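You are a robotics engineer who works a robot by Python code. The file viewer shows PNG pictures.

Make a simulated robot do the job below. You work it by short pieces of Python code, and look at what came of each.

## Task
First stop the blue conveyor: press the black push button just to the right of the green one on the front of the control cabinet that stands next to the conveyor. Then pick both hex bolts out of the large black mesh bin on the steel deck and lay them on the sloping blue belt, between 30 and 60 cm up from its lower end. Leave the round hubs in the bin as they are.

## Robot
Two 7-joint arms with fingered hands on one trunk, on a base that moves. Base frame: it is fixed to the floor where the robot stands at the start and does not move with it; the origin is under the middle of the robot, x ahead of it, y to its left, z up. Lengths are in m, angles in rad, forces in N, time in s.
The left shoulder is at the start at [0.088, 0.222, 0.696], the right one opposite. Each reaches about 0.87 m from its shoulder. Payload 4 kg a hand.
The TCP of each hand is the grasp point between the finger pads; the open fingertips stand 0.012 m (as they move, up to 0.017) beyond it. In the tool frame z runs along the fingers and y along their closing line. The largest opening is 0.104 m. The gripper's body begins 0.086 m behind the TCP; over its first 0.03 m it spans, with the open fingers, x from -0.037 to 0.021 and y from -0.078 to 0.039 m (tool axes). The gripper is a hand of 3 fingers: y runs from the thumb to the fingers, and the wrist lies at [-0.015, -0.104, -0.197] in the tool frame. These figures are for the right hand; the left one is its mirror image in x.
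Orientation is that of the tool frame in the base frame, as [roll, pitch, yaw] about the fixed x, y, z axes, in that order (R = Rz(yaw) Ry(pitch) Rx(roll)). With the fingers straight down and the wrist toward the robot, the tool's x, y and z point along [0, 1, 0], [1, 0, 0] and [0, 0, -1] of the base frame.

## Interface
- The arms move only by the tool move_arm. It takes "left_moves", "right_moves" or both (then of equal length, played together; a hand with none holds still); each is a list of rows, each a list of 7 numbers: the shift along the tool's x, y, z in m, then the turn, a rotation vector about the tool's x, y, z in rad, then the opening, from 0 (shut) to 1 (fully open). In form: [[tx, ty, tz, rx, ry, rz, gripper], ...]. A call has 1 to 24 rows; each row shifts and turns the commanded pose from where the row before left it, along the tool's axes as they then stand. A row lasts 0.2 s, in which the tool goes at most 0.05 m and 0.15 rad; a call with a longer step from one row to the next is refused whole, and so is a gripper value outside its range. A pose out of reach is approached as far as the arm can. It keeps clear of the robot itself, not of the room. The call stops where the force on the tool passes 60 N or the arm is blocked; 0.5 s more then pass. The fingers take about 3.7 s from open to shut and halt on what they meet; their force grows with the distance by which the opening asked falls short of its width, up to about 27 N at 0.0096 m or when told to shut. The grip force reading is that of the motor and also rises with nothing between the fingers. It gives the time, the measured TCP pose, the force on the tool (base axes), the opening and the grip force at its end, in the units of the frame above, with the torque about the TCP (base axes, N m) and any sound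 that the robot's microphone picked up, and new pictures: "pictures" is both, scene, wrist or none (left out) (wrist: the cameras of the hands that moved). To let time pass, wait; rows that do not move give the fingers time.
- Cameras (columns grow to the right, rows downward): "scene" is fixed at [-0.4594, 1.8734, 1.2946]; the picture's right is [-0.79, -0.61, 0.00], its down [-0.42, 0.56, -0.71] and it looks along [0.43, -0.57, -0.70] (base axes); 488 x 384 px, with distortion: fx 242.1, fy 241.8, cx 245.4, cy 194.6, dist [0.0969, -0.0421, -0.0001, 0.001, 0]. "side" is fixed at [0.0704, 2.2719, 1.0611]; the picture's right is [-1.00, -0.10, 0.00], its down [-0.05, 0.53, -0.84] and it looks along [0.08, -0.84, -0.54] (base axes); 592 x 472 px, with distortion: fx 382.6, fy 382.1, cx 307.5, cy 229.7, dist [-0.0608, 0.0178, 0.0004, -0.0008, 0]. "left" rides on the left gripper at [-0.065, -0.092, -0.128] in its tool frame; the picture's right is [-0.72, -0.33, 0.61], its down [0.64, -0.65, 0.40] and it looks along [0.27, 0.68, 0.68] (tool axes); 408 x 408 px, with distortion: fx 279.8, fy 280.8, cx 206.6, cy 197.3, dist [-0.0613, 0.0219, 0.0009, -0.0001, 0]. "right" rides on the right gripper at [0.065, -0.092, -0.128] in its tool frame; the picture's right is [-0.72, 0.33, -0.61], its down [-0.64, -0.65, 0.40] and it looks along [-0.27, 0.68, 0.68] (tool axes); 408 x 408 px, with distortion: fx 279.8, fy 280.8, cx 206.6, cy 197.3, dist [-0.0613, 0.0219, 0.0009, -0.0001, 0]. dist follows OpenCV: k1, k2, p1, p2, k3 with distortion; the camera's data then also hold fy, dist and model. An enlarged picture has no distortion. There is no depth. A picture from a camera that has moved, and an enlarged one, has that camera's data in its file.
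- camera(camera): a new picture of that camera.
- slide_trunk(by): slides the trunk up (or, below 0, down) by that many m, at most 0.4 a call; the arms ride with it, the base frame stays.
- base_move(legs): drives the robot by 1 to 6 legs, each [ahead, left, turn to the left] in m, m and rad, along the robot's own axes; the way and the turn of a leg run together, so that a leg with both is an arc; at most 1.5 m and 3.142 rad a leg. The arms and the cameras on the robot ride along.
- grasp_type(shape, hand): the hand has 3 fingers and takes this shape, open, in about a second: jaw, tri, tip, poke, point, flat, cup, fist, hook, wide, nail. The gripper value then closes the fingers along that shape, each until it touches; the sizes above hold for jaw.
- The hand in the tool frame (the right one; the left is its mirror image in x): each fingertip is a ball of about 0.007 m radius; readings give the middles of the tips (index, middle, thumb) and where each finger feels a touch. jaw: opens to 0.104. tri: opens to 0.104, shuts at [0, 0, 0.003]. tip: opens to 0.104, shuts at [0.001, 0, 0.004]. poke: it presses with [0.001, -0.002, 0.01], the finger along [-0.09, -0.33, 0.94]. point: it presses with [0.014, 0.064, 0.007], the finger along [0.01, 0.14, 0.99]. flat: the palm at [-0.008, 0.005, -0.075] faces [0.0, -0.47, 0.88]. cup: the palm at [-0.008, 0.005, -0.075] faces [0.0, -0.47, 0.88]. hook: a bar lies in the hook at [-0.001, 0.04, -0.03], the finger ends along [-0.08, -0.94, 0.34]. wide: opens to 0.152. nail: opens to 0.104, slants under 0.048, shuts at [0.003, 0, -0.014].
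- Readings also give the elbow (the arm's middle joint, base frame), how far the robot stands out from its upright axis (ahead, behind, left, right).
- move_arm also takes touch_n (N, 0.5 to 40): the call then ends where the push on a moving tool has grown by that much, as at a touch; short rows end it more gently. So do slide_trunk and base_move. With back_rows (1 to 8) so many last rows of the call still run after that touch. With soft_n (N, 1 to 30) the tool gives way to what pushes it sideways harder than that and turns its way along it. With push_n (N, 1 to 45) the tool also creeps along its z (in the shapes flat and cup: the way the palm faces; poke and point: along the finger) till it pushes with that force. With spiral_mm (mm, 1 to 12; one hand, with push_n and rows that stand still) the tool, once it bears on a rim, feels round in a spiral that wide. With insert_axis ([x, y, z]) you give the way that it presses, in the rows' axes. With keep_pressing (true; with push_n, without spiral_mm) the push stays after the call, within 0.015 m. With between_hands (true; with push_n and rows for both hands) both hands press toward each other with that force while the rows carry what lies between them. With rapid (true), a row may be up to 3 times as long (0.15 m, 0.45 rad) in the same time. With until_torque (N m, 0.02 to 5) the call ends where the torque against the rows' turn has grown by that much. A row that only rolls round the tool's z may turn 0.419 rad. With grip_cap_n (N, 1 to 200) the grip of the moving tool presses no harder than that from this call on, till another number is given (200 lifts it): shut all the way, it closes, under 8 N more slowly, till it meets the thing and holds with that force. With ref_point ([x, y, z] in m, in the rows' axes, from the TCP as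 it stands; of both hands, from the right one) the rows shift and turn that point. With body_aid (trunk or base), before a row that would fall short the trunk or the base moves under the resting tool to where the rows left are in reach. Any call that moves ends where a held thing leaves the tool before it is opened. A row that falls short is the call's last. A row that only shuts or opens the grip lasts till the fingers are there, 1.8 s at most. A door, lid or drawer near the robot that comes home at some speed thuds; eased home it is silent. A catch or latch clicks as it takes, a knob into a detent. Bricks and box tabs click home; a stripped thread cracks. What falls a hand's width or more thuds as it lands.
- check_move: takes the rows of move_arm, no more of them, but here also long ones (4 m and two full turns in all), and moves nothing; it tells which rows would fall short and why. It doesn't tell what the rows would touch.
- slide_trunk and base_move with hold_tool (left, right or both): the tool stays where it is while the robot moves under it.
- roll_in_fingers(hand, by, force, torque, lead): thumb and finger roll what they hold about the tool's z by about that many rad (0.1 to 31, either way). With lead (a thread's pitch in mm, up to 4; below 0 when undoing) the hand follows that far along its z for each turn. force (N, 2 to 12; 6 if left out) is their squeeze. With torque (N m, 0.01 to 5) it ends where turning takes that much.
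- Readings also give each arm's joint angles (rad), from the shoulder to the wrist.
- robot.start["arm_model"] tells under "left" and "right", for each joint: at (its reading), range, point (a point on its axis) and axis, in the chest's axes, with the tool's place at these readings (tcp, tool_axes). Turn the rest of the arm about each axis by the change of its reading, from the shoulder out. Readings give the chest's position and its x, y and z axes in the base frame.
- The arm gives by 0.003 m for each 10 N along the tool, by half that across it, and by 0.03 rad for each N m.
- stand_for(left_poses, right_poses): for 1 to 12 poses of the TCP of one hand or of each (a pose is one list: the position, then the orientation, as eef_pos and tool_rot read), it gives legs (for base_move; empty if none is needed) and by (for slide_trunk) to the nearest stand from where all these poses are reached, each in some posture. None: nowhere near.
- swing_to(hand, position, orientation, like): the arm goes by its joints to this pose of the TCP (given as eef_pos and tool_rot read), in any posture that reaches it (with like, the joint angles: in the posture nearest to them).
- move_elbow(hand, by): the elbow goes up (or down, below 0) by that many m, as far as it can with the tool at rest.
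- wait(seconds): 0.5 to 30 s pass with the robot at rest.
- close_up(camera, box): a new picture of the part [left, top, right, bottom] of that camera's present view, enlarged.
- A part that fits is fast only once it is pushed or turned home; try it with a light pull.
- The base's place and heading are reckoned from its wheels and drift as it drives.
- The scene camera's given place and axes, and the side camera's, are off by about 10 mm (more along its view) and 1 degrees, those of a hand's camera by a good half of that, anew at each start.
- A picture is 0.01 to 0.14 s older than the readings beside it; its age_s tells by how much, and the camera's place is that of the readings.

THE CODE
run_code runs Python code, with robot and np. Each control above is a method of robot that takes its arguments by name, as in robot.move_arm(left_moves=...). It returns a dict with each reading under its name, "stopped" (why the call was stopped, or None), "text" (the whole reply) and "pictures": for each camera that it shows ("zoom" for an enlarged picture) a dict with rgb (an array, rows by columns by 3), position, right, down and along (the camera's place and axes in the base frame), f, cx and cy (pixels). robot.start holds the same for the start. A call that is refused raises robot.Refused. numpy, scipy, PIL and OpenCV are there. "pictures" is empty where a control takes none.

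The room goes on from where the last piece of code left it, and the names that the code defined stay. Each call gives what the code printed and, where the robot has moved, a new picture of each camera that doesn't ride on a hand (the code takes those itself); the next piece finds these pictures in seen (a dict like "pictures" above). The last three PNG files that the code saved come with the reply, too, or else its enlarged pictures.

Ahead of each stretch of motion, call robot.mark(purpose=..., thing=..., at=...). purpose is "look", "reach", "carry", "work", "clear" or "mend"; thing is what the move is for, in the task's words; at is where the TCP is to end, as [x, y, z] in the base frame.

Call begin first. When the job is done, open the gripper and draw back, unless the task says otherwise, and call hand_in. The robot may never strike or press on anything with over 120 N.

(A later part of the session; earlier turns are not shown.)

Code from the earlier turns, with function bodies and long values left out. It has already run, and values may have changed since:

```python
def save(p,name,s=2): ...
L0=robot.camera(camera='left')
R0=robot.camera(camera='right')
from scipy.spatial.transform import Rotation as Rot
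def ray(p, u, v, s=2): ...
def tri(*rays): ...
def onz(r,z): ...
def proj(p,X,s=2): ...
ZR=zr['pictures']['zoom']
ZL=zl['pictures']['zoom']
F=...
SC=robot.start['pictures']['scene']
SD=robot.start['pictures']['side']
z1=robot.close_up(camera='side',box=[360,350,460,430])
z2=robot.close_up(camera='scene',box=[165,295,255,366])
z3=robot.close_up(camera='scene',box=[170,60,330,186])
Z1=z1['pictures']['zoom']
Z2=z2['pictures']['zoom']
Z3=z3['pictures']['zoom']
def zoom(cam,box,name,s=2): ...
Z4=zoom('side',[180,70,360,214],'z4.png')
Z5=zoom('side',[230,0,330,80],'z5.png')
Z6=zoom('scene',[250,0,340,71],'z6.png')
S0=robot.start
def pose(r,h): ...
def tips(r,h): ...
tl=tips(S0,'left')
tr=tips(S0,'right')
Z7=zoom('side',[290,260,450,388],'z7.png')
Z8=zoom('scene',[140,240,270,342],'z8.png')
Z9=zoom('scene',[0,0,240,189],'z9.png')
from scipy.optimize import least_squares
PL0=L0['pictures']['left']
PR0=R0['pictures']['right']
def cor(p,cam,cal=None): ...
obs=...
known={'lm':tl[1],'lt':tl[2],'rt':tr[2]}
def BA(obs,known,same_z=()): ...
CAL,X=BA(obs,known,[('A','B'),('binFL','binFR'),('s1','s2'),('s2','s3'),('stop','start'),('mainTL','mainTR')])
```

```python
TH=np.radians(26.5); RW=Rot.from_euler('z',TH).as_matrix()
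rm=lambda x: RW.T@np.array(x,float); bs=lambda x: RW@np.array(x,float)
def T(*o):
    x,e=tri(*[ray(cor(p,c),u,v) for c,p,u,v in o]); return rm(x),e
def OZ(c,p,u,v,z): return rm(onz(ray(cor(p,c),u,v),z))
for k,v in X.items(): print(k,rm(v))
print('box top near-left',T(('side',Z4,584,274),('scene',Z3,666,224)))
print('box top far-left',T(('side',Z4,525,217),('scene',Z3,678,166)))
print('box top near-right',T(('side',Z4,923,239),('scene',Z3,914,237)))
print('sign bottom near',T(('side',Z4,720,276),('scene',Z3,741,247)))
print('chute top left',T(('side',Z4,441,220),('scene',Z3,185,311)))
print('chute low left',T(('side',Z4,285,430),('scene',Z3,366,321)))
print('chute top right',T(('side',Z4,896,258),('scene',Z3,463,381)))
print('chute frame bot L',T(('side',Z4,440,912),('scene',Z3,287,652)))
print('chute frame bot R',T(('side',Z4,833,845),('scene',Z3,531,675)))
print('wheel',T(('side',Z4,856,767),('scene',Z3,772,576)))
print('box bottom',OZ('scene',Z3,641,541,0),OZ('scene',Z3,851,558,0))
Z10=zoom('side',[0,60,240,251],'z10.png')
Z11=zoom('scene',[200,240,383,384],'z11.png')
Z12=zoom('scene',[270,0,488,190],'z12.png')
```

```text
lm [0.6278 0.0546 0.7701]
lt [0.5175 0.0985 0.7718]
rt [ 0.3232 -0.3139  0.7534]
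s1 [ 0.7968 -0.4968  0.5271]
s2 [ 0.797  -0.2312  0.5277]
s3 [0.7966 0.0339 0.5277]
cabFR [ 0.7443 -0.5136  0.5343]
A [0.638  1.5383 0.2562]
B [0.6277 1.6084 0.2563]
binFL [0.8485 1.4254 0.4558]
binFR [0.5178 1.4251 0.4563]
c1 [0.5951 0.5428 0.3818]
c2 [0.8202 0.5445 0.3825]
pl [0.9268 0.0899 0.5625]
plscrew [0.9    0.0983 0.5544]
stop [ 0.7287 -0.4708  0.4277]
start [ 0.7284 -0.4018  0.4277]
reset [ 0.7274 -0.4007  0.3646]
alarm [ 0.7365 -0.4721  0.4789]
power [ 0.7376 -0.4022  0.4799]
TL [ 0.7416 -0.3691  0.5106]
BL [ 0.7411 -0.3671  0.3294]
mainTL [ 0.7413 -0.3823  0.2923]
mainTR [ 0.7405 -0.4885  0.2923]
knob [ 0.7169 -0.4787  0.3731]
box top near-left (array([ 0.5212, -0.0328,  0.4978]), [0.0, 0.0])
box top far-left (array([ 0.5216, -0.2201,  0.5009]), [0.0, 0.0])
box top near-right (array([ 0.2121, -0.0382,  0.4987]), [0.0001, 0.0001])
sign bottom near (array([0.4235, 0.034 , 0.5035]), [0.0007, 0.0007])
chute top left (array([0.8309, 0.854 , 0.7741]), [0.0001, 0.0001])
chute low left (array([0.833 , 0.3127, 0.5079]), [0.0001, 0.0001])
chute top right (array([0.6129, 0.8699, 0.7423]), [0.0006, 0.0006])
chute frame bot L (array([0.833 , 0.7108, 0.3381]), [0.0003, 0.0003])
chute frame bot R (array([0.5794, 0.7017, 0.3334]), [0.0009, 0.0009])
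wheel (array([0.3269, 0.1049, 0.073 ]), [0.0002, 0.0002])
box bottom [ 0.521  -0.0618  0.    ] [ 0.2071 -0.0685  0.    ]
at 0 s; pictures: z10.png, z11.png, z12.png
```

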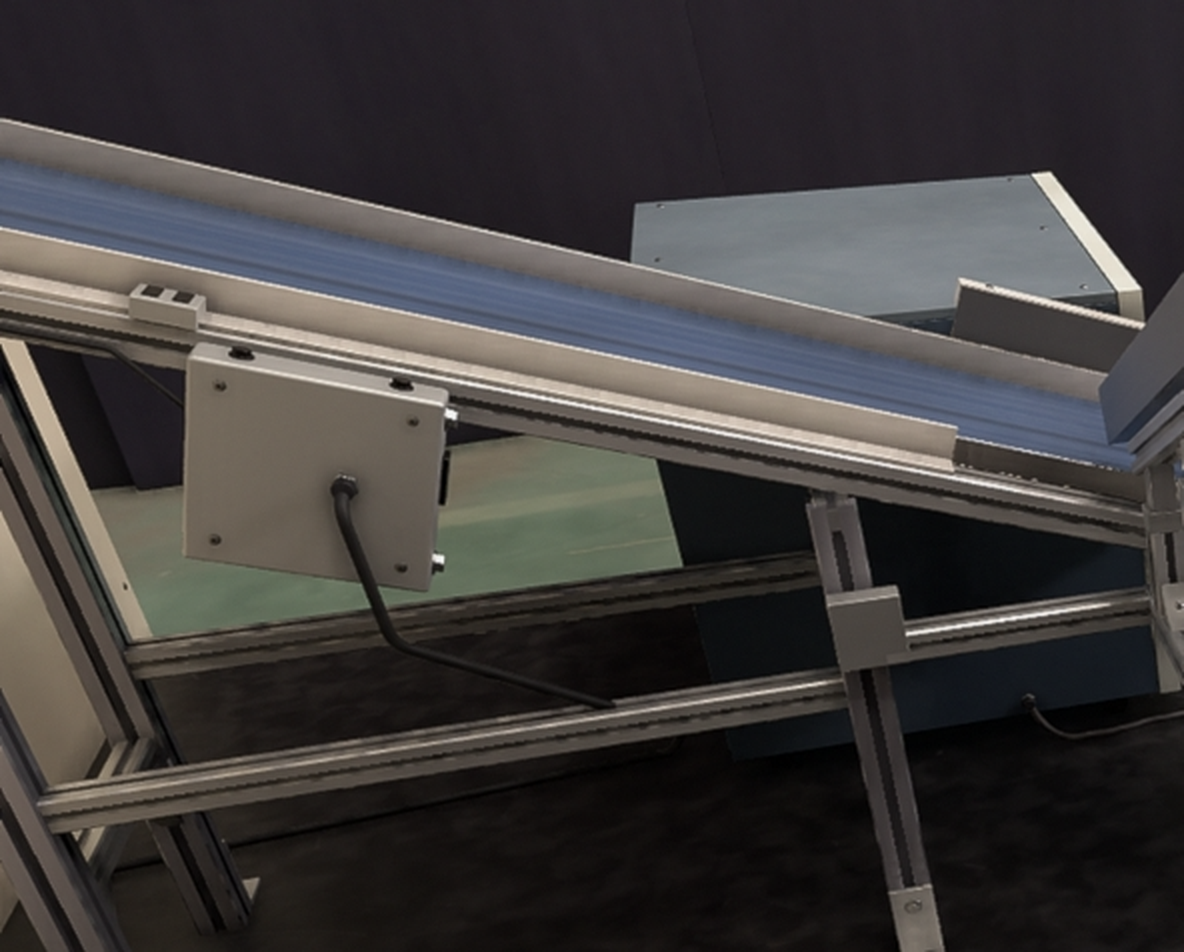

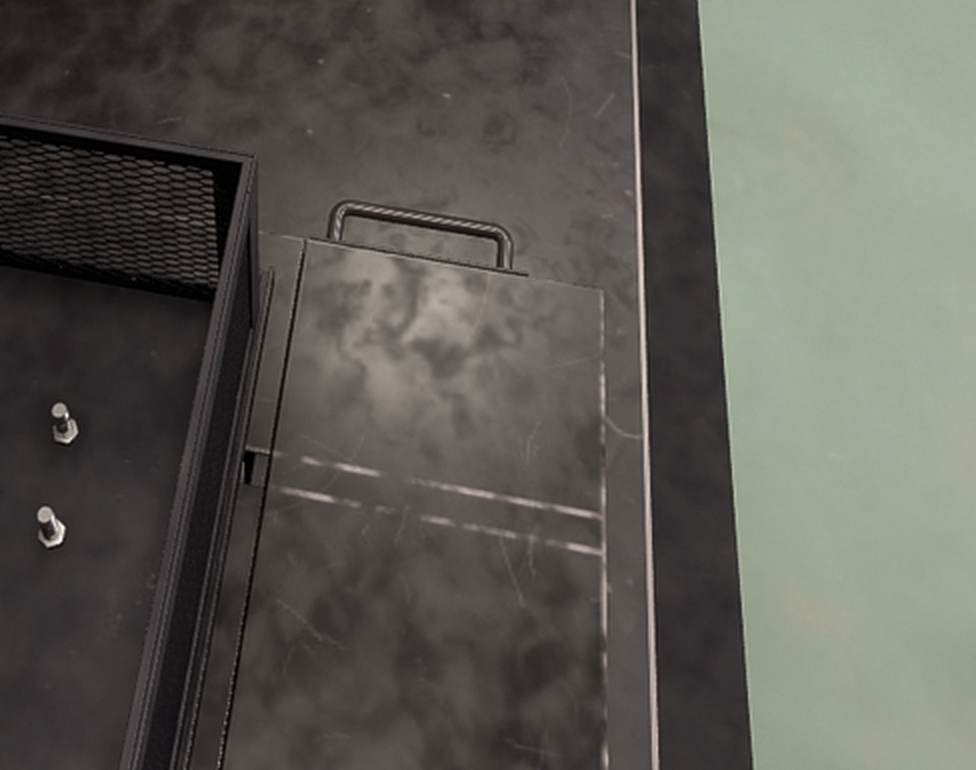

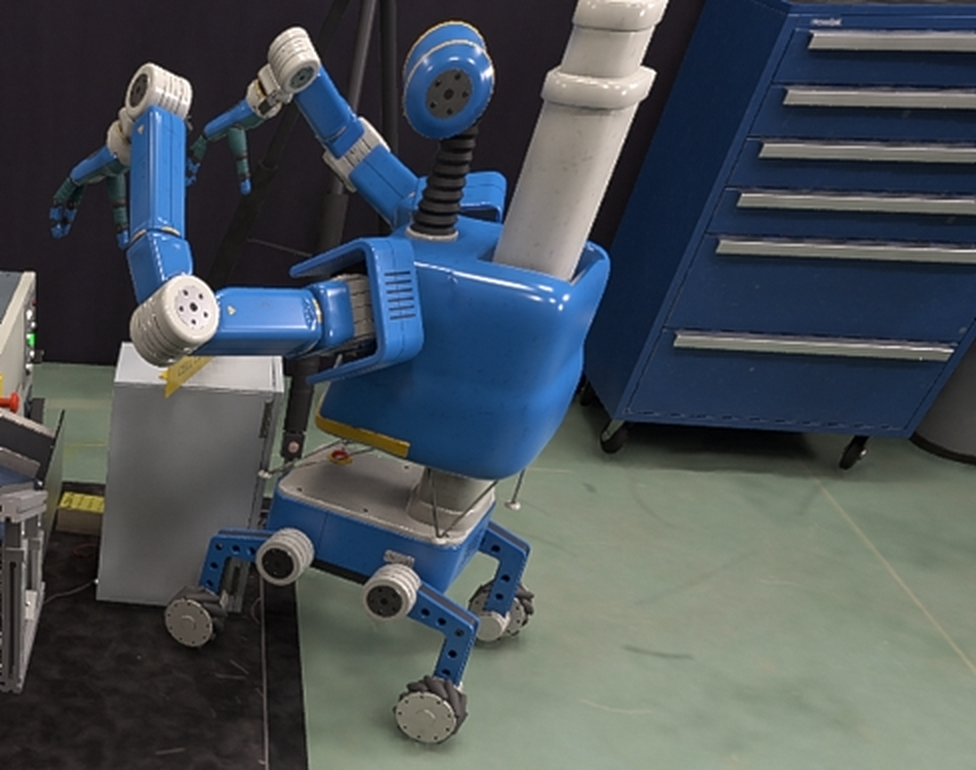

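```python
def OA(c,p,u,v,ax,val):
    o,d=ray(cor(p,c),u,v); o=rm(o); d=rm(d); return o+d*(val-o[ax])/d[ax]
print('sign top far',OA('side',Z4,738,120,0,0.4235),'near',OA('side',Z4,717,198,0,0.4235))
print('bin floor corner',OA('side',Z7,935,596,1,1.425),OA('side',Z7,935,596,0,0.518),OA('scene',Z8,250,329,1,1.425),OA('scene',Z8,250,329,0,0.8485))
for z in (0.15,0.17,0.19):
    print(z,'deck corner',OZ('scene',Z11,604,290,z),OZ('scene',Z11,606,760,z),OZ('scene',Z11,305,239,z),OZ('side',SD,608,718,z),OZ('side',SD,940,611,z))
print('mat edge',OZ('scene',Z11,634,0,0),OZ('scene',Z11,655,760,0),OZ('scene',Z11,697,0,0),OZ('scene',Z11,750,760,0))
print('handle',T(('side',Z7,858,415),('scene',Z11,340,208)))
# near rail
print('rail end top',T(('side',Z4,87,483),('side',Z10,956,427)) if 0 else '')
print('motor box screw',T(('side',Z10,220,385),('scene',Z9,489,393)), T(('side',Z10,241,353),('scene',Z9,501,377)))
print('sensor',T(('side',Z10,153,291),('scene',Z9,474,341)))
for b in (0.33,0.35,0.37):
    print(b,'near rail top side',OA('side',Z10,0,229,1,b),OA('side',Z10,956,427,1,b),'scene',OA('scene',Z9,90,169,1,b),OA('scene',Z9,805,459,1,b))
for b in (0.10,0.12,0.14):
    print(b,'far rail top side',OA('side',Z10,0,119,1,b),OA('side',Z10,1105,375,1,b),'scene',OA('scene',Z9,180,97,1,b),OA('scene',Z9,970,427,1,b))
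Z13=zoom('left',[190,220,378,408],'z13.png')
Z14=zoom('left',[0,220,188,408],'z14.png')
Z15=zoom('scene',[195,85,285,156],'z15.png')
```

```text
sign top far [0.4235 0.0848 0.6372] near [0.4235 0.0292 0.5656]
bin floor corner [0.5179 1.425  0.2183] [0.518  1.4251 0.2184] [0.8504 1.425  0.2221] [0.8485 1.427  0.2268]
0.15 deck corner [0.2201 1.3204 0.15  ] [0.2204 1.6588 0.15  ] [0.4843 1.3207 0.15  ] [0.8216 1.3157 0.15  ] [0.2116 1.3126 0.15  ]
0.17 deck corner [0.2235 1.3302 0.17  ] [0.2239 1.6627 0.17  ] [0.4831 1.3305 0.17  ] [0.8273 1.3307 0.17  ] [0.2306 1.3277 0.17  ]
0.19 deck corner [0.227 1.34  0.19 ] [0.2274 1.6665 0.19  ] [0.4819 1.3403 0.19  ] [0.8329 1.3457 0.19  ] [0.2497 1.3428 0.19  ]
mat edge [0.1576 0.8857 0.    ] [0.1567 1.6228 0.    ] [0.0849 0.8727 0.    ] [0.0837 1.6092 0.    ]
handle (array([0.4569, 1.2942, 0.1688]), [0.0009, 0.0009])
rail end top 
motor box screw (array([1.4819, 0.4901, 0.6387]), [0.0006, 0.0006]) (array([1.4676, 0.4685, 0.6548]), [0.0001, 0.0001])
sensor (array([1.514 , 0.4396, 0.696 ]), [0.0003, 0.0003])
0.33 near rail top side [1.6238 0.33   0.7235] [0.9701 0.33   0.4923] scene [2.1672 0.33   0.8835] [1.0501 0.33   0.4867]
0.35 near rail top side [1.6173 0.35   0.7276] [0.9714 0.35   0.4992] scene [2.1446 0.35   0.8887] [1.0419 0.35   0.497 ]
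0.37 near rail top side [1.6108 0.37   0.7316] [0.9728 0.37   0.506 ] scene [2.122  0.37   0.8939] [1.0338 0.37   0.5073]
0.1 far rail top side [1.6669 0.1    0.7623] [0.7949 0.1    0.4515] scene [2.1655 0.1    0.9383] [0.8145 0.1    0.4557]
0.12 far rail top side [1.6607 0.12   0.7655] [0.7979 0.12   0.458 ] scene [2.1459 0.12   0.9422] [0.81  0.12  0.465]
0.14 far rail top side [1.6545 0.14   0.7686] [0.8009 0.14   0.4644] scene [2.1262 0.14   0.9461] [0.8055 0.14   0.4744]
at 0 s; pictures: z13.png, z14.png, z15.png
```

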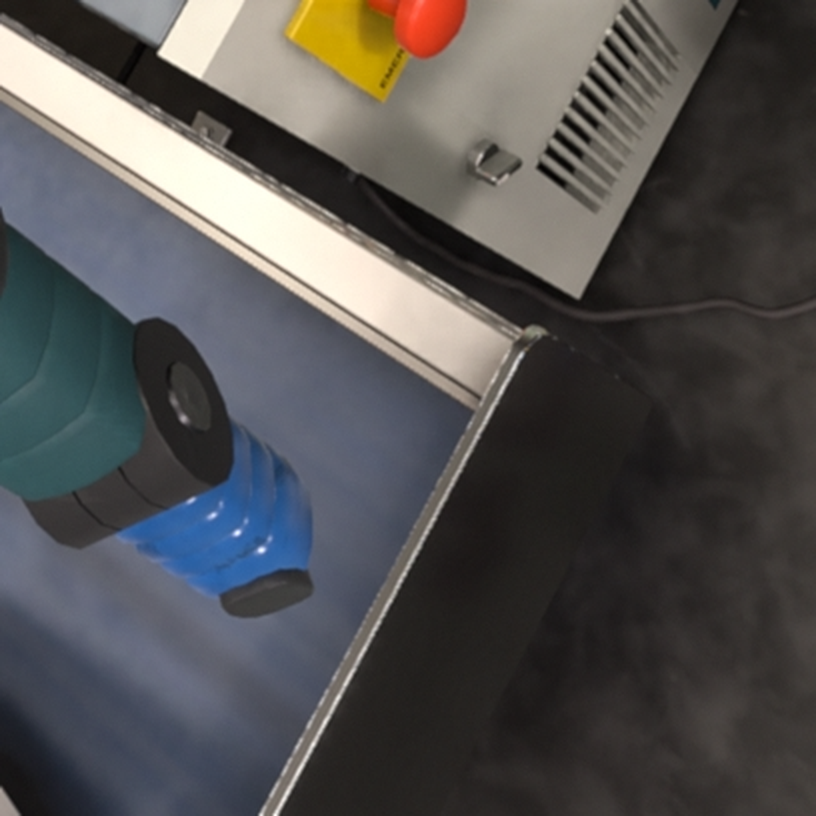

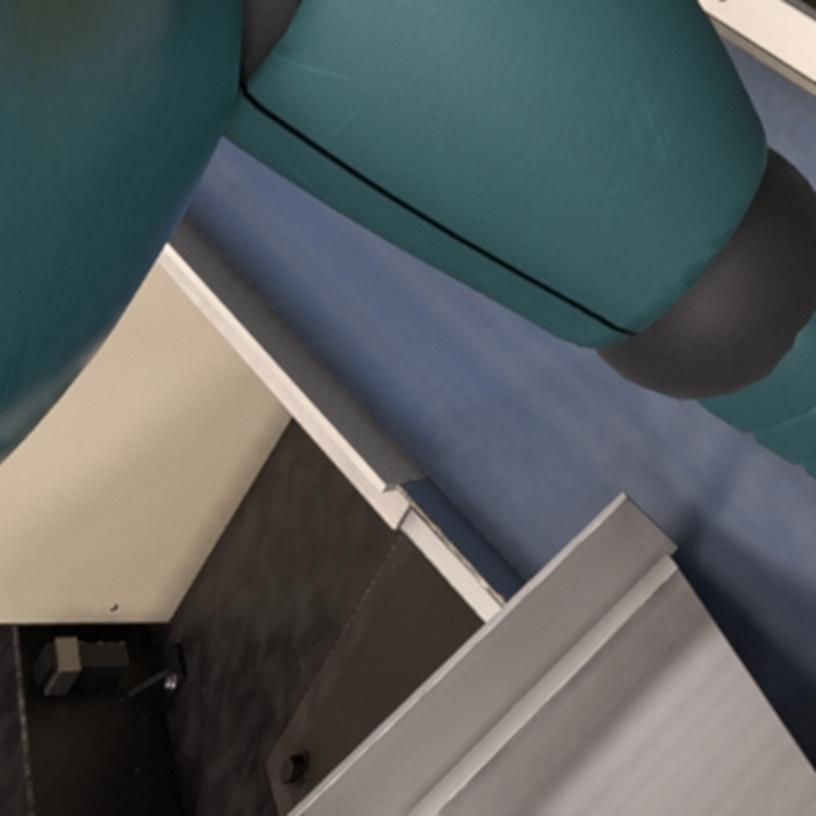

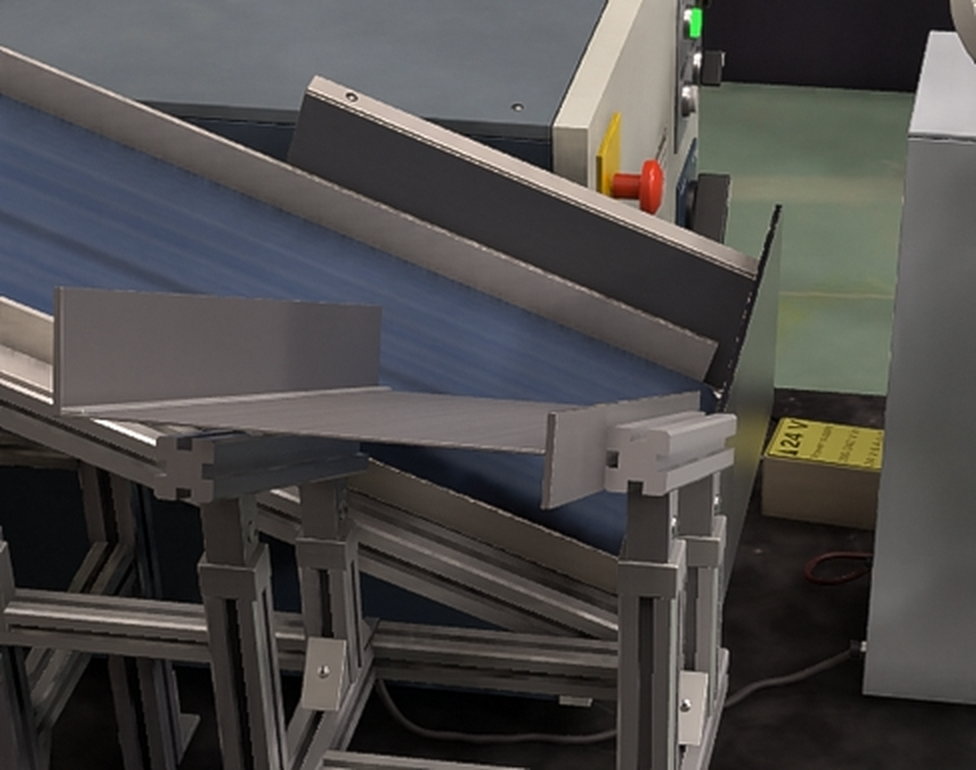

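```python
print('near rail end',T(('side',Z10,956,427),('left',Z14,385,489)))
print('chute corner',T(('side',Z4,285,430),('left',Z14,623,492),('scene',Z15,381,306)))
print('endplate top far',T(('scene',Z15,779,206),('left',Z13,533,328)))
for b in (0.10,0.11,0.12):
    print(b,'far belt edge side',OA('side',Z10,0,157,1,b),OA('side',Z10,1098,403,1,b),OA('side',Z4,503,498,1,b),'scene',OA('scene',Z15,0,94,1,b),OA('scene',Z15,706,381,1,b),OA('scene',Z15,718,342,1,b))
for b in (0.40,0.42):
    print(b,'near rail top side',OA('side',Z10,0,229,1,b),OA('side',Z10,956,427,1,b),OA('side',Z4,632,608,1,b),'scene',OA('scene',Z9,90,169,1,b),OA('scene',Z9,805,459,1,b))
print('plate',OZ('side',SD,128,797,0),OZ('side',SD,453,712,0),OZ('scene',SC,398,381,0.03), 'foot',OZ('scene',SC,388,373,0),OZ('scene',SC,232,355,0))
print('tripod foot',T(('scene',Z12,292,447),('right',PR0,530,643)), OZ('right',PR0,508,638,0),OZ('scene',Z12,288,470,0))
print('psu',OZ('right',PR0,90,490,0.06))
```

```text
near rail end (array([0.9754, 0.4191, 0.5221]), [0.0008, 0.0008])
chute corner (array([0.8324, 0.3139, 0.5087]), [0.0009, 0.0015, 0.0019])
endplate top far (array([0.6016, 0.0767, 0.4866]), [0.0002, 0.0002])
0.1 far belt edge side [1.6777 0.1    0.7333] [0.8057 0.1    0.4222] [0.6344 0.1    0.3627] scene [1.1569 0.1    0.5402] [0.646  0.1    0.3627] [0.6382 0.1    0.3936]
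0.11 far belt edge side [1.6746 0.11   0.735 ] [0.8071 0.11   0.4256] [0.6368 0.11   0.3664] scene [1.1528 0.11   0.5444] [0.6448 0.11   0.3679] [0.637  0.11   0.3986]
0.12 far belt edge side [1.6714 0.12   0.7368] [0.8086 0.12   0.429 ] [0.6391 0.12   0.3701] scene [1.1486 0.12   0.5486] [0.6435 0.12   0.3731] [0.6357 0.12   0.4036]
0.4 near rail top side [1.601  0.4    0.7377] [0.9747 0.4    0.5162] [0.6168 0.4    0.3809] scene [2.0881 0.4    0.9017] [1.0215 0.4    0.5228]
0.42 near rail top side [1.5945 0.42   0.7417] [0.976 0.42  0.523] [0.6226 0.42   0.3894] scene [2.0655 0.42   0.9069] [1.0133 0.42   0.5331]
plate [1.5296 1.0889 0.    ] [1.0227 1.0983 0.    ] [1.0311 0.6233 0.03  ] foot [1.0994 0.5556 0.    ] [1.7555 0.5603 0.    ]
tripod foot (array([ 0.2365, -0.9928,  0.0766]), [0.2048, 0.2048]) [ 0.435  -1.1864 -0.    ] [ 0.0867 -0.7517  0.    ]
psu [ 0.586  -0.3441  0.06  ]
at 0 s; pictures: none, as the robot has not moved
```

```python
AM=robot.start['arm_model']
def fk(h,q):
    m=AM[h]; R=np.eye(3); t=np.zeros(3); pts=[];axs=[]
    for i in range(7):
        p=np.array(m['point'][i]); a=np.array(m['axis'][i]); a=a/np.linalg.norm(a)
        pts.append(R@p+t); axs.append(R@a)
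        th=q[i]-m['at'][i]; K=np.array([[0,-a[2],a[1]],[a[2],0,-a[0]],[-a[1],a[0],0]])
        Ri=np.eye(3)+np.sin(th)*K+(1-np.cos(th))*K@K
        t=t+R@(p-Ri@p); R=R@Ri
    return R@np.array(m['tcp'])+t, R@np.array(m['tool_axes']).T, np.array(pts), np.array(axs)
def chest(r): return np.array(r['chest position']),np.array(r['chest axes']).T
for h in ('left','right'):
    p,R,pts,axs=fk(h,S0[h+'_joint angles']); c,C=chest(S0)
    print(h,c+C@p,S0[h+'_eef_pos'],c+C@pts[3],S0[h+'_elbow'],c+C@pts[1]); print(np.linalg.norm(pts[3]-pts[1]),np.linalg.norm(pts[5]-pts[3]),R.T@(pts[5]-p),R.T@(pts[6]-p),R.T@axs[6])
    print(Rot.from_matrix(pose(S0,h)[1].T@C@R).as_rotvec())
def rel(p0,R0,p1,R1,g):
    return list(map(float,np.r_[R0.T@(p1-p0),Rot.from_matrix(R0.T@R1).as_rotvec(),g]))
def Rzy(z,y):
    z=np.array(z,float);z/=np.linalg.norm(z);y=np.array(y,float);y-=z*(y@z);y/=np.linalg.norm(y);return np.stack([np.cross(y,z),y,z],1)
STOP=X['stop']
p0,R0_=pose(S0,'right')
for pitch,roll,yaw in [(20,90,0),(15,90,0),(15,60,0),(20,45,-10),(15,0,-15),(10,90,-8)]:
    z=Rot.from_euler('yz',[pitch,yaw],degrees=True).apply([1,0,0]); y=[0,-np.sin(np.radians(roll)),np.cos(np.radians(roll))]
    R1=RW@Rzy(z,y); p1=STOP+bs([0.008,0,0])-R1@np.array([0.001,-0.002,0.01])
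    c=robot.check_move(right_moves=[rel(p0,R0_,p1-bs([0.07,0,0]),R1,1),rel(p1-bs([0.07,0,0]),R1,p1,R1,1)])
    print(pitch,roll,yaw,np.degrees(Rot.from_matrix(R0_.T@R1).magnitude()),c['text'])
print(c.keys())
Z16=zoom('right',[195,130,285,220],'z16.png'); Z17=zoom('right',[115,290,195,370],'z17.png')
```

```text
left [0.4865 0.3213 0.7639] [0.4779, 0.3176, 0.773] [0.2297 0.5065 0.7378] [0.2316, 0.5079, 0.7386] [0.0874 0.2213 0.6962]
0.3214170504825944 0.3213979596079489 [ 0.0151 -0.1044 -0.1973] [ 0.0151 -0.0713 -0.1534] [ 0.     -0.6018 -0.7986]
[ 0.0159 -0.0051  0.0001]
right [ 0.4973 -0.136   0.748 ] [0.489, -0.1369, 0.7559] [ 0.3406 -0.4111  0.7664] [0.3405, -0.4106, 0.7652] [ 0.0899 -0.22    0.704 ]
0.3213960431687452 0.32142846973609634 [-0.0151 -0.1045 -0.1972] [-0.015  -0.0713 -0.1534] [-0.0001  0.6018  0.7986]
[ 0.0119 -0.0037  0.0011]
20 90 0 91.66408999062747 every row is in reach
right fingertips at the last pose, as now bent (base frame): [[0.892, -0.15, 0.432], [0.888, -0.153, 0.416], [0.838, -0.046, 0.427]]
15 90 0 95.1162079970779 every row is in reach
right fingertips at the last pose, as now bent (base frame): [[0.892, -0.15, 0.432], [0.889, -0.152, 0.415], [0.838, -0.046, 0.426]]
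15 60 0 81.3714370722032 right hand would fall short: row 2 (row 2: joint 7 at its end (1 is at the shoulder); short by 0.009 m and 0.0 rad; another posture of the arm reaches the last pose; with body_aid the robot looks for a place from which the rows are in reach)
right fingertips at the last pose, as now bent (base frame): [[0.894, -0.138, 0.459], [0.896, -0.147, 0.445], [0.834, -0.056, 0.4]]
20 45 -10 74.68179697755765 every row is in reach
right fingertips at the last pose, as now bent (base frame): [[0.89, -0.128, 0.471], [0.891, -0.141, 0.46], [0.838, -0.062, 0.389]]
15 0 -15 75.65667616515434 right hand would fall short: row 2 (row 2: joint 7 at its end (1 is at the shoulder); short by 0.009 m and 0.0 rad; the last pose is in reach with the trunk moved by -0.05 m; with body_aid the robot looks for a place from which the rows are in reach)
right fingertips at the last pose, as now bent (base frame): [[0.878, -0.087, 0.485], [0.882, -0.103, 0.486], [0.848, -0.099, 0.372]]
10 90 -8 102.28660773534705 every row is in reach
right fingertips at the last pose, as now bent (base frame): [[0.884, -0.152, 0.433], [0.882, -0.154, 0.416], [0.844, -0.042, 0.424]]
dict_keys(['stopped', 'text', 'every row is in reach', 'right fingertips at the last pose, as now bent (base frame)', 'pictures'])
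at 0 s; pictures: scene, side, z16.png, z17.png
```

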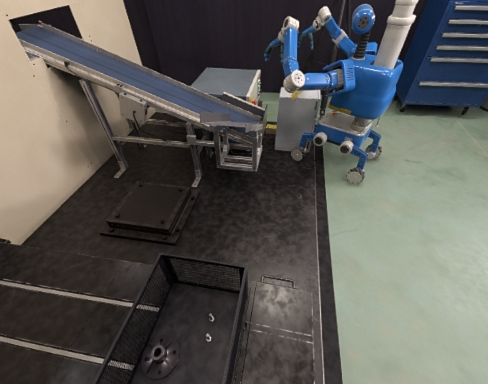

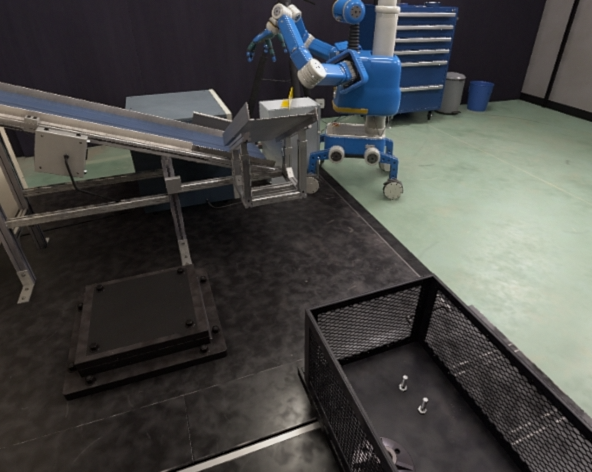

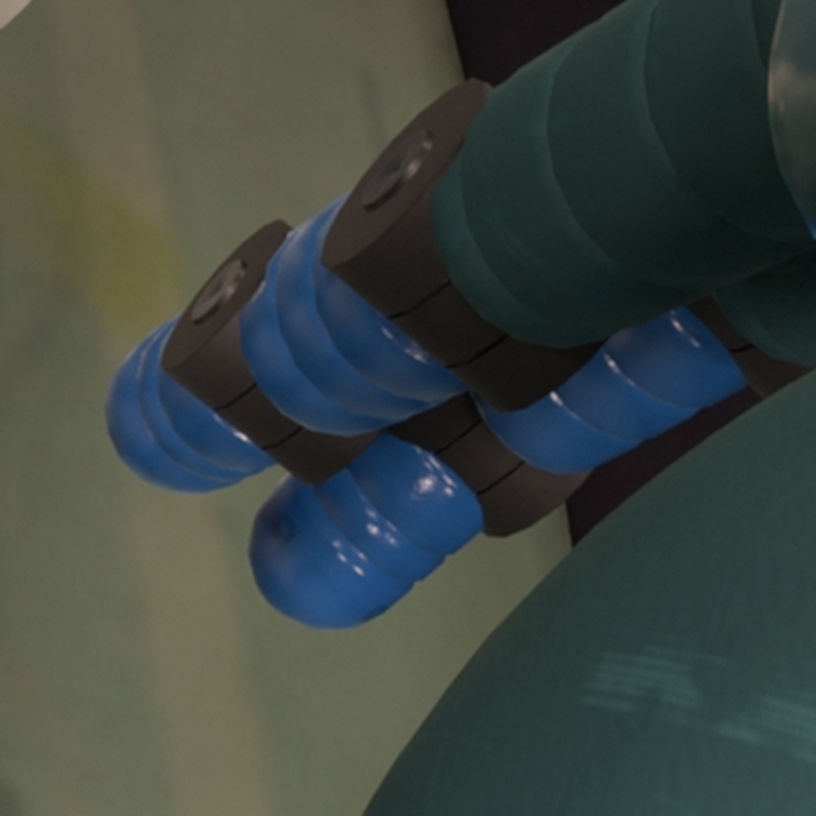

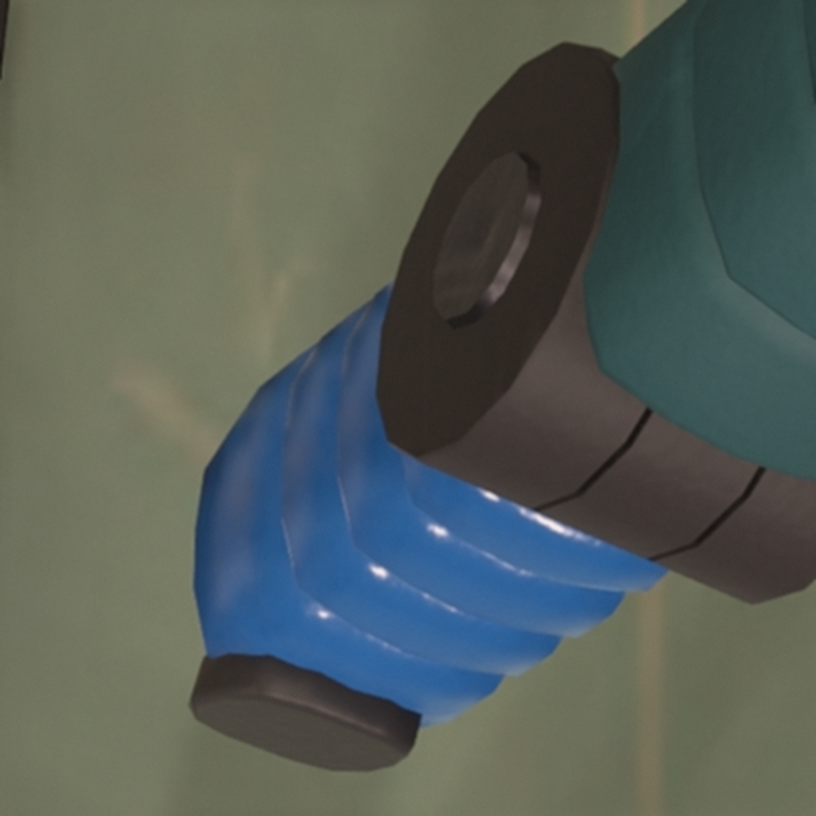

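```python
from scipy.spatial.transform import Slerp
from scipy.interpolate import make_interp_spline, PchipInterpolator
def plan(p0,R0,g0,wps,dmax=0.04,amax=0.13,n=None,ease=True):
    """wps: list of (p,R,g); returns poses along a smooth path"""
    Ps=[np.array(p0)]+[np.array(w[0]) for w in wps]; Rs=[R0]+[w[1] for w in wps]; Gs=[g0]+[w[2] for w in wps]
    seg=[max(np.linalg.norm(Ps[i+1]-Ps[i])/dmax,Rot.from_matrix(Rs[i].T@Rs[i+1]).magnitude()/amax,1e-3) for i in range(len(wps))]
    s=np.r_[0,np.cumsum(seg)]
    fp=PchipInterpolator(s,np.array(Ps)@RW); fr=Slerp(s,Rot.from_matrix(Rs))
    if n is None: n=int(np.ceil(s[-1]))+(1 if ease and s[-1]>2 else 0)
    while True:
        w=np.ones(n)
        if ease and n>=4: w[0]=w[-1]=0.5
        u=np.clip(np.cumsum(w)/w.sum()*s[-1],0,s[-1])
        out=[(RW@fp(x),fr(x).as_matrix(),float(np.interp(x,s,Gs))) for x in u]
        pp=np.array([p0]+[o[0] for o in out])
        if np.linalg.norm(np.diff(pp,axis=0),axis=1).max()<0.049: return out
        n+=1
def rows(p0,R0,poses):
    out=[]
    for p,R,g in poses: out.append(rel(p0,R0,p,R,g)); p0,R0=p,R
    return out
def brief(r,hs=('left','right')):
    print('t',r['t'],'stopped',r['stopped'],'base',r.get('robot x, y, heading'),'trunk',r.get('trunk travel left (down, up)'))
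    for h in hs: print(h,'room',rm(r[h+'_eef_pos']),'F',r[h+'_force'],'w',r[h+'_grip_width'],r[h+'_gripper_force'],'elbow',rm(r[h+'_elbow']),'q',r[h+'_joint angles'])
z=Rot.from_euler('yz',[17,-4],degrees=True).apply([1,0,0]); RB=RW@Rzy(z,[0,-1,0.1])
PK=np.array([0.0016,0.0003,0.0034]) # centre of the poking ball
pB=STOP-bs([0.007,0,0])-RB@PK
robot.mark(purpose='reach',thing='black push button right of the green one',at=list(pB-bs([0.06,0,0])))
r=robot.grasp_type(shape='poke',hand='right'); print(r['right_fingertips'],r['right_grip_width'])
p0,Rc=pose(r,'right')
rw=rows(p0,Rc,plan(p0,Rc,1,[(pB-bs([0.06,0,0]),RB,1)]))
c=robot.check_move(right_moves=rw); print(len(rw),c['text'])
if 'every row is in reach' in c['text']:
    r=robot.move_arm(right_moves=rw,pictures='wrist'); print(r['text']); brief(r); PR1=r['pictures']['right']; save(PR1,'r.png')
    print(proj(cor(PR1,'right'),STOP),proj(cor(PR1,'right'),tips(r,'right')))
```

```text
[[0.0011, 0.0063, 0.005], [-0.0093, -0.0035, -0.0451], [0.011, 0.0013, -0.0373]] 0.0001
14 every row is in reach
right fingertips at the last pose, as now bent (base frame): [[0.806, -0.132, 0.424], [0.756, -0.144, 0.429], [0.769, -0.14, 0.447]]
t: 5.6
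left_eef_pos: [0.4776, 0.3174, 0.7726]
left_tool_rot: [3.139, -0.005, 1.571]
left_force: [-0.5, -0.3, -0.4]
left_moment: [0.0, 0.02, -0.01]
left_grip_width: 0.1036
left_gripper_force: 0.0
left_shape: jaw
left_fingertips: [[-0.0061, 0.0576, 0.0033], [0.0111, 0.0592, 0.0039], [0.0005, -0.0599, 0.0019]]
left_joint angles: [1.072, 1.412, -0.161, 1.925, 1.482, -1.864, 0.682]
left_elbow: [0.2306, 0.5071, 0.7379]
right_eef_pos: [0.7974, -0.1267, 0.4254]
right_tool_rot: [2.786, -1.247, 0.763]
right_force: [-0.1, 0.5, 0.0]
right_moment: [-0.01, 0.01, 0.0]
right_grip_width: 0.0001
right_gripper_force: 0.1
right_shape: poke
right_fingertips: [[0.0035, 0.0005, 0.0034], [-0.0085, -0.0033, -0.0475], [0.0059, -0.0031, -0.0409]]
right_joint angles: [0.763, 0.37, -0.768, 1.171, -0.59, -0.944, 2.779]
right_elbow: [0.3213, -0.2873, 0.4823]
right joints allow a turn about the tool's z of: [3.491, -4.363]
trunk travel left (down, up): [-0.101, 0.839]
robot x, y, heading: [-0.0006, -0.0027, -0.002]
stands out: [0.813, 0.348, 0.581, 0.372]
chest position: [-0.0088, -0.0024, 0.6874]
chest axes: [[0.9999, -0.0001, 0.0119], [0.0001, 1.0, 0.0034], [-0.0119, -0.0034, 0.9999]]
t 5.6 stopped None base [-0.0006, -0.0027, -0.002] trunk [-0.101, 0.839]
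left room [0.569  0.0709 0.7726] F [-0.5, -0.3, -0.4] w 0.1036 0.0 elbow [0.4326 0.3509 0.7379] q [1.072, 1.412, -0.161, 1.925, 1.482, -1.864, 0.682]
right room [ 0.6571 -0.4692  0.4254] F [-0.1, 0.5, 0.0] w 0.0001 0.1 elbow [ 0.1593 -0.4005  0.4823] q [0.763, 0.37, -0.768, 1.171, -0.59, -0.944, 2.779]
[[245.0032 510.2564]] [[390.0605 489.3905]
 [548.5016 468.7153]
 [486.8454 440.465 ]]
at 6 s; pictures: scene, side, r.png
```

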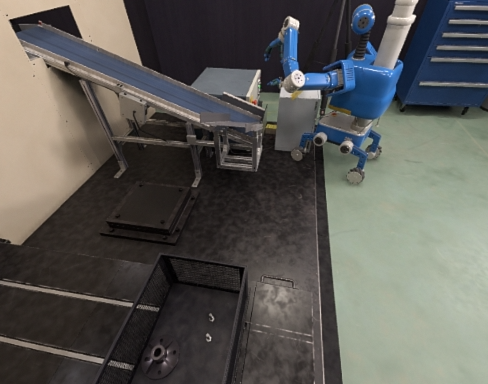

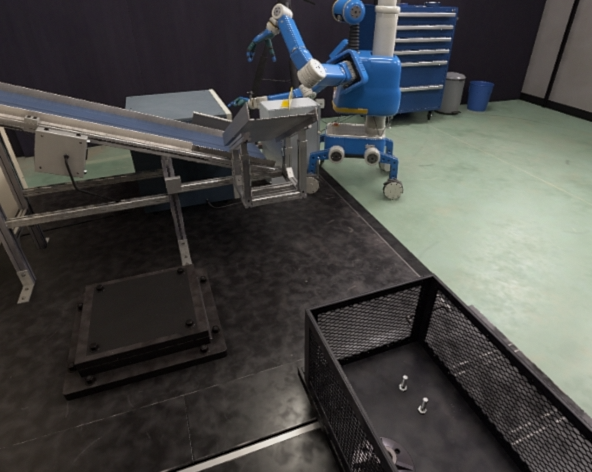

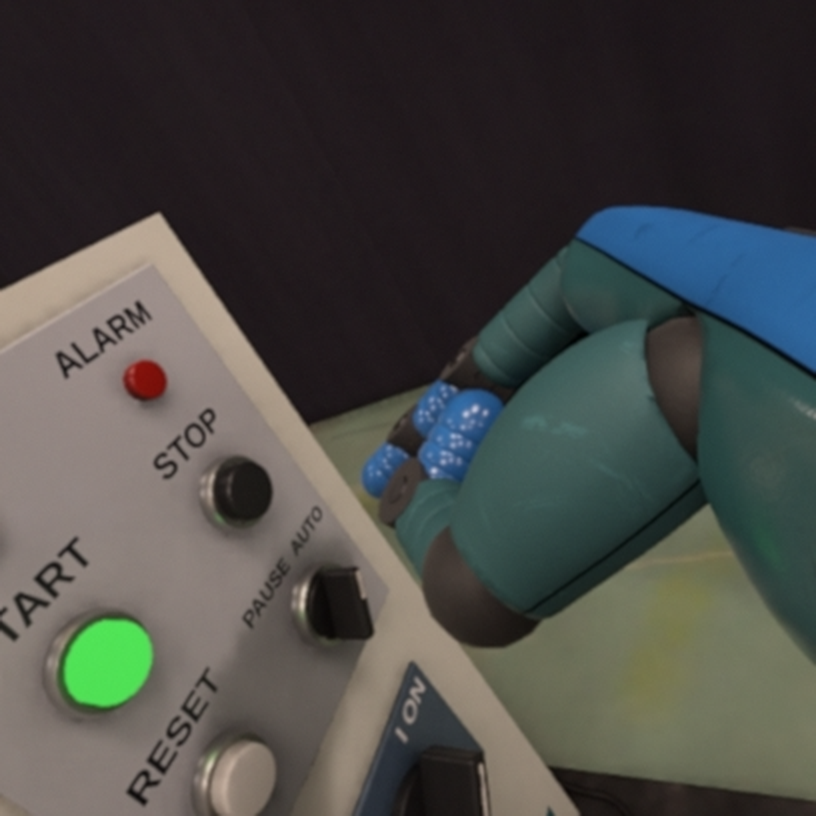

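```python
r1=r
Z18=zoom('right',[20,150,230,360],'z18.png')
Z19=zoom('left',[123,130,213,220],'z19.png')
Z20=zoom('scene',[245,75,295,114],'z20.png')
print(proj(cor(Z16,'right'),tr), proj(Z16,tr))
print(proj(cor(Z19,'left'),tips(r,'left')), proj(Z19,tips(r,'left')))
print(proj(cor(Z20,'scene'),tips(r,'right')),proj(cor(Z20,'scene'),STOP))
```

```text
[[ 202.6058  438.0928]
 [ 339.4957  570.2675]
 [-409.4473 1989.4572]] [[ 211.646   504.3674]
 [ 344.2825  633.3344]
 [-387.7974 2026.1503]]
[[ 619.9777  473.07  ]
 [ 475.6964  595.4893]
 [1167.5824 1964.5574]] [[ 637.2039  510.8444]
 [ 493.1149  633.3549]
 [1203.7124 2021.6196]]
[[440.7675 185.6635]
 [548.5748 189.2341]
 [527.5302 163.0433]] [[301.1886 177.0072]]
at 6 s; pictures: z18.png, z19.png, z20.png
```

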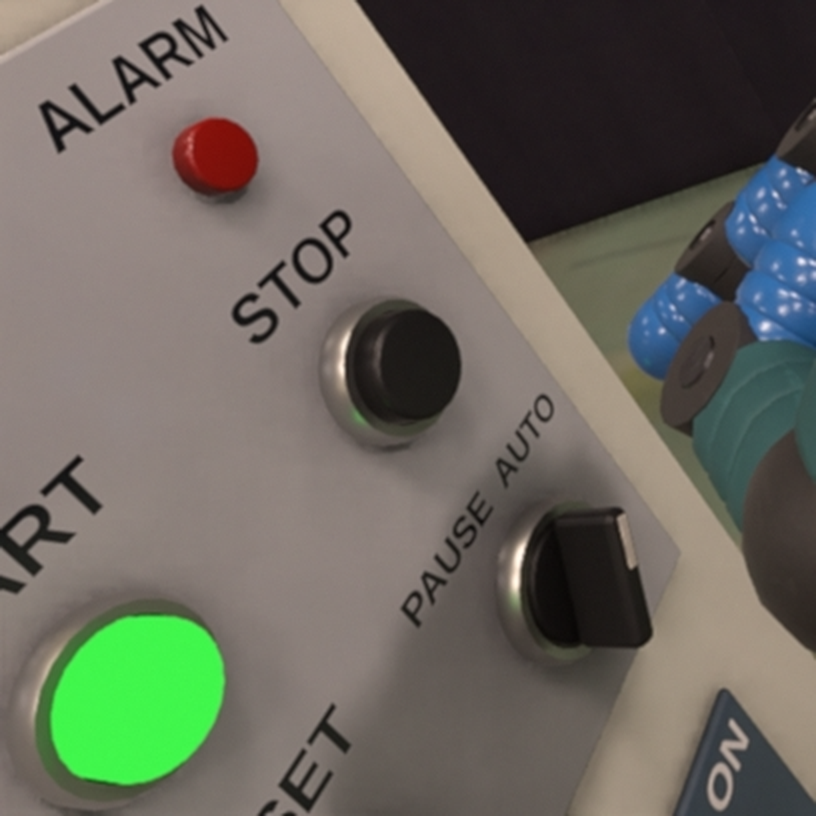

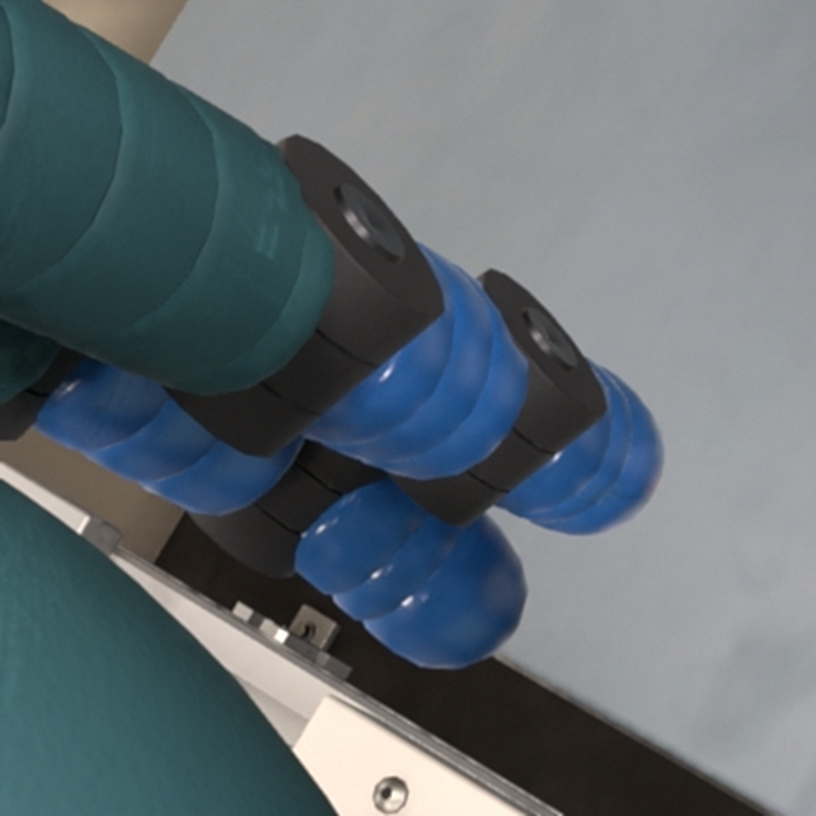

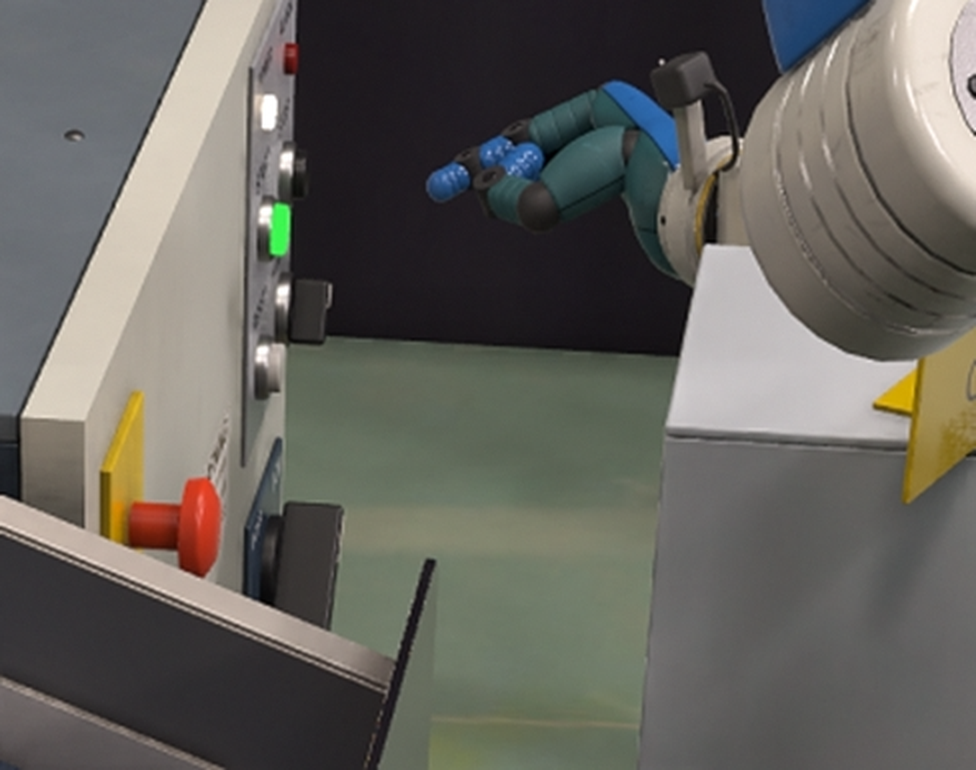

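```python
obs['stop']+= [('right',Z18,421,364),('scene',Z20,306,173)]
obs['alarm']+=[('right',Z18,224,154),('scene',Z20,297,59)]
obs['reset']+=[('right',PR1,247,778)]
obs['mainTR']+=[('right',Z18,724,688)]
obs['cabFR']+=[('right',PR1,160,211)]
obs['rp']=[('right',Z18,671,338),('scene',Z20,443,185)]; known['rp']=tips(r1,'right')[0]
obs['ri']=[('right',Z16,188,410)]; known['ri']=tr[0]
obs['rmid']=[('right',Z16,330,548)]; known['rmid']=tr[1]
obs['li2']=[('left',Z19,582,453)]; known['li2']=tips(r1,'left')[0]
obs['lm2']=[('left',Z19,446,588)]; known['lm2']=tips(r1,'left')[1]
SIG={k:0.0005 for k in ('rp','ri','rmid','li2','lm2')}
def BA(obs,known,same_z=()):
    names=list(obs); cams=list(CAL)
    X0=np.array([tri(*[ray(cor(p,c),u,v) for c,p,u,v in obs[n]])[0] if n not in known else known[n] for n in names])
    def res(x):
        cal={c:x[6*i:6*i+6] for i,c in enumerate(cams)}; X=x[24:].reshape(-1,3); r=[]
        for c in cams:
            k=1 if c in('scene','side') else 0.6
            r+=list(cal[c][:3]/(0.011*k))+list(cal[c][3:]/(np.array([0.006,0.006,0.01])*k))
        for n,Xn in zip(names,X):
            for c,p,u,v in obs[n]:
                r+=list((proj(cor(p,c,cal),Xn)[0]-[u,v])/(1.5 if c in('scene','side') else 3))
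            if n in known: r+=list((Xn-known[n])/SIG.get(n,0.002))
        for a,b in same_z: r.append((X[names.index(a),2]-X[names.index(b),2])/0.001)
        return np.array(r)
    s=least_squares(res,np.r_[np.concatenate([CAL[c] for c in cams]),X0.ravel()],x_scale=0.01)
    print('cost',s.cost,len(s.fun))
    return {c:s.x[6*i:6*i+6] for i,c in enumerate(cams)},dict(zip(names,s.x[24:].reshape(-1,3)))
SZ=[('A','B'),('binFL','binFR'),('s1','s2'),('s2','s3'),('stop','start'),('mainTL','mainTR')]
CAL,X=BA(obs,known,SZ)
print(CAL)
for k in ('stop','start','rp','knob','A','B','binFL','binFR','pl'): print(k,rm(X[k]))
print(rm(known['rp']))
```

```text
cost 31.737542991644915 192
{'scene': array([ 0.0055, -0.0081,  0.0128,  0.0091,  0.0067,  0.0079]), 'side': array([-0.0019,  0.0051, -0.0028, -0.0019, -0.0015, -0.0005]), 'left': array([ 0.0044,  0.0008, -0.0085,  0.0042,  0.005 , -0.001 ]), 'right': array([-0.0067,  0.0109,  0.0026, -0.0001,  0.0063,  0.0022])}
stop [ 0.7277 -0.4761  0.428 ]
start [ 0.7268 -0.4063  0.428 ]
rp [ 0.6615 -0.4696  0.4283]
knob [ 0.7157 -0.4843  0.3733]
A [0.6381 1.5391 0.2569]
B [0.6278 1.6091 0.257 ]
binFL [0.8483 1.4262 0.4564]
binFR [0.5179 1.4259 0.4568]
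pl [0.9274 0.0895 0.5626]
[ 0.6614 -0.4696  0.4278]
at 6 s; pictures: none, as the robot has not moved
```

```python
STOP=X['stop']
p0,Rc=pose(r,'right'); tipoff=tips(r,'right')[0]-p0
pT=STOP-bs([0.007,0,0])-tipoff
robot.mark(purpose='work',thing='black push button right of the green one',at=list(pT+bs([0.006,0,0])))
ps=[(pT+bs([-0.04,0.003,0]),Rc,1),(pT+bs([-0.02,0,0]),Rc,1),(pT+bs([-0.009,0,0]),Rc,1)]
r=robot.move_arm(right_moves=rows(p0,Rc,ps)); brief(r,['right'])
p0,Rc=pose(r,'right')
ps=[(pT+bs([d,0,0]),Rc,1) for d in (-0.005,-0.002,0.0,0.002,0.004,0.006,0.008,0.010,0.012)]
r=robot.move_arm(right_moves=rows(p0,Rc,ps),touch_n=10,pictures='wrist'); print(r['text']); brief(r,['right']); print(rm(tips(r,'right')[0]))
save(r['pictures']['right'],'r.png'); Z20b=zoom('scene',[245,75,295,114],'z20.png')
```

```text
t 6.8 stopped None base [-0.0006, -0.0028, -0.002] trunk [-0.101, 0.839]
right room [ 0.7074 -0.4781  0.4251] F [0.1, 0.4, -0.1] w 0.0001 0.1 elbow [ 0.2074 -0.3629  0.507 ] q [0.899, 0.216, -0.682, 0.806, -0.702, -0.78, 2.848]
t: 8.8
left_eef_pos: [0.4777, 0.3179, 0.7726]
left_tool_rot: [3.139, -0.005, 1.573]
left_force: [0.3, 0.2, -1.1]
left_moment: [0.02, 0.03, -0.01]
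left_grip_width: 0.1036
left_gripper_force: 0.1
left_shape: jaw
left_fingertips: [[-0.0061, 0.0576, 0.0033], [0.0111, 0.0592, 0.0039], [0.0005, -0.0599, 0.0019]]
left_joint angles: [1.068, 1.414, -0.161, 1.925, 1.482, -1.862, 0.682]
left_elbow: [0.2302, 0.5086, 0.7388]
right_eef_pos: [0.8566, -0.1079, 0.4236]
right_tool_rot: [2.785, -1.25, 0.763]
right_force: [-2.0, -3.5, 0.9]
right_moment: [0.02, 0.0, -0.05]
right_grip_width: 0.0001
right_gripper_force: 0.0
right_shape: poke
right_fingertips: [[0.0018, -0.0002, 0.0024], [-0.0085, -0.0033, -0.0475], [0.0059, -0.0031, -0.0409]]
right_touch: [[0.0051, 0.0023, 0.0112], -, -]
right_joint angles: [0.948, 0.18, -0.681, 0.702, -0.731, -0.75, 2.894]
right_elbow: [0.3562, -0.2152, 0.519]
right joints allow a turn about the tool's z of: [2.094, -0.524]
trunk travel left (down, up): [-0.1, 0.84]
robot x, y, heading: [-0.0006, -0.0027, -0.002]
stands out: [0.871, 0.348, 0.581, 0.305]
chest position: [-0.0096, -0.0026, 0.6883]
chest axes: [[0.9999, 0.0, 0.0121], [0.0, 1.0, 0.0036], [-0.0121, -0.0036, 0.9999]]
heard: click
stopped in row 7 (right hand): the force on the tool changed by as much as was asked; the commanded pose now lies on the row's line, as far along as the tool got
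t 8.8 stopped stopped in row 7 (right hand): the force on the tool changed by as much as was asked; the commanded pose now lies on the row's line, as far along as the tool got base [-0.0006, -0.0027, -0.002] trunk [-0.1, 0.84]
right room [ 0.7185 -0.4788  0.4236] F [-2.0, -3.5, 0.9] w 0.0001 0.0 elbow [ 0.2228 -0.3515  0.519 ] q [0.948, 0.18, -0.681, 0.702, -0.731, -0.75, 2.894]
[ 0.7213 -0.4786  0.4246]
at 9 s; pictures: scene, side, r.png, z20.png
```

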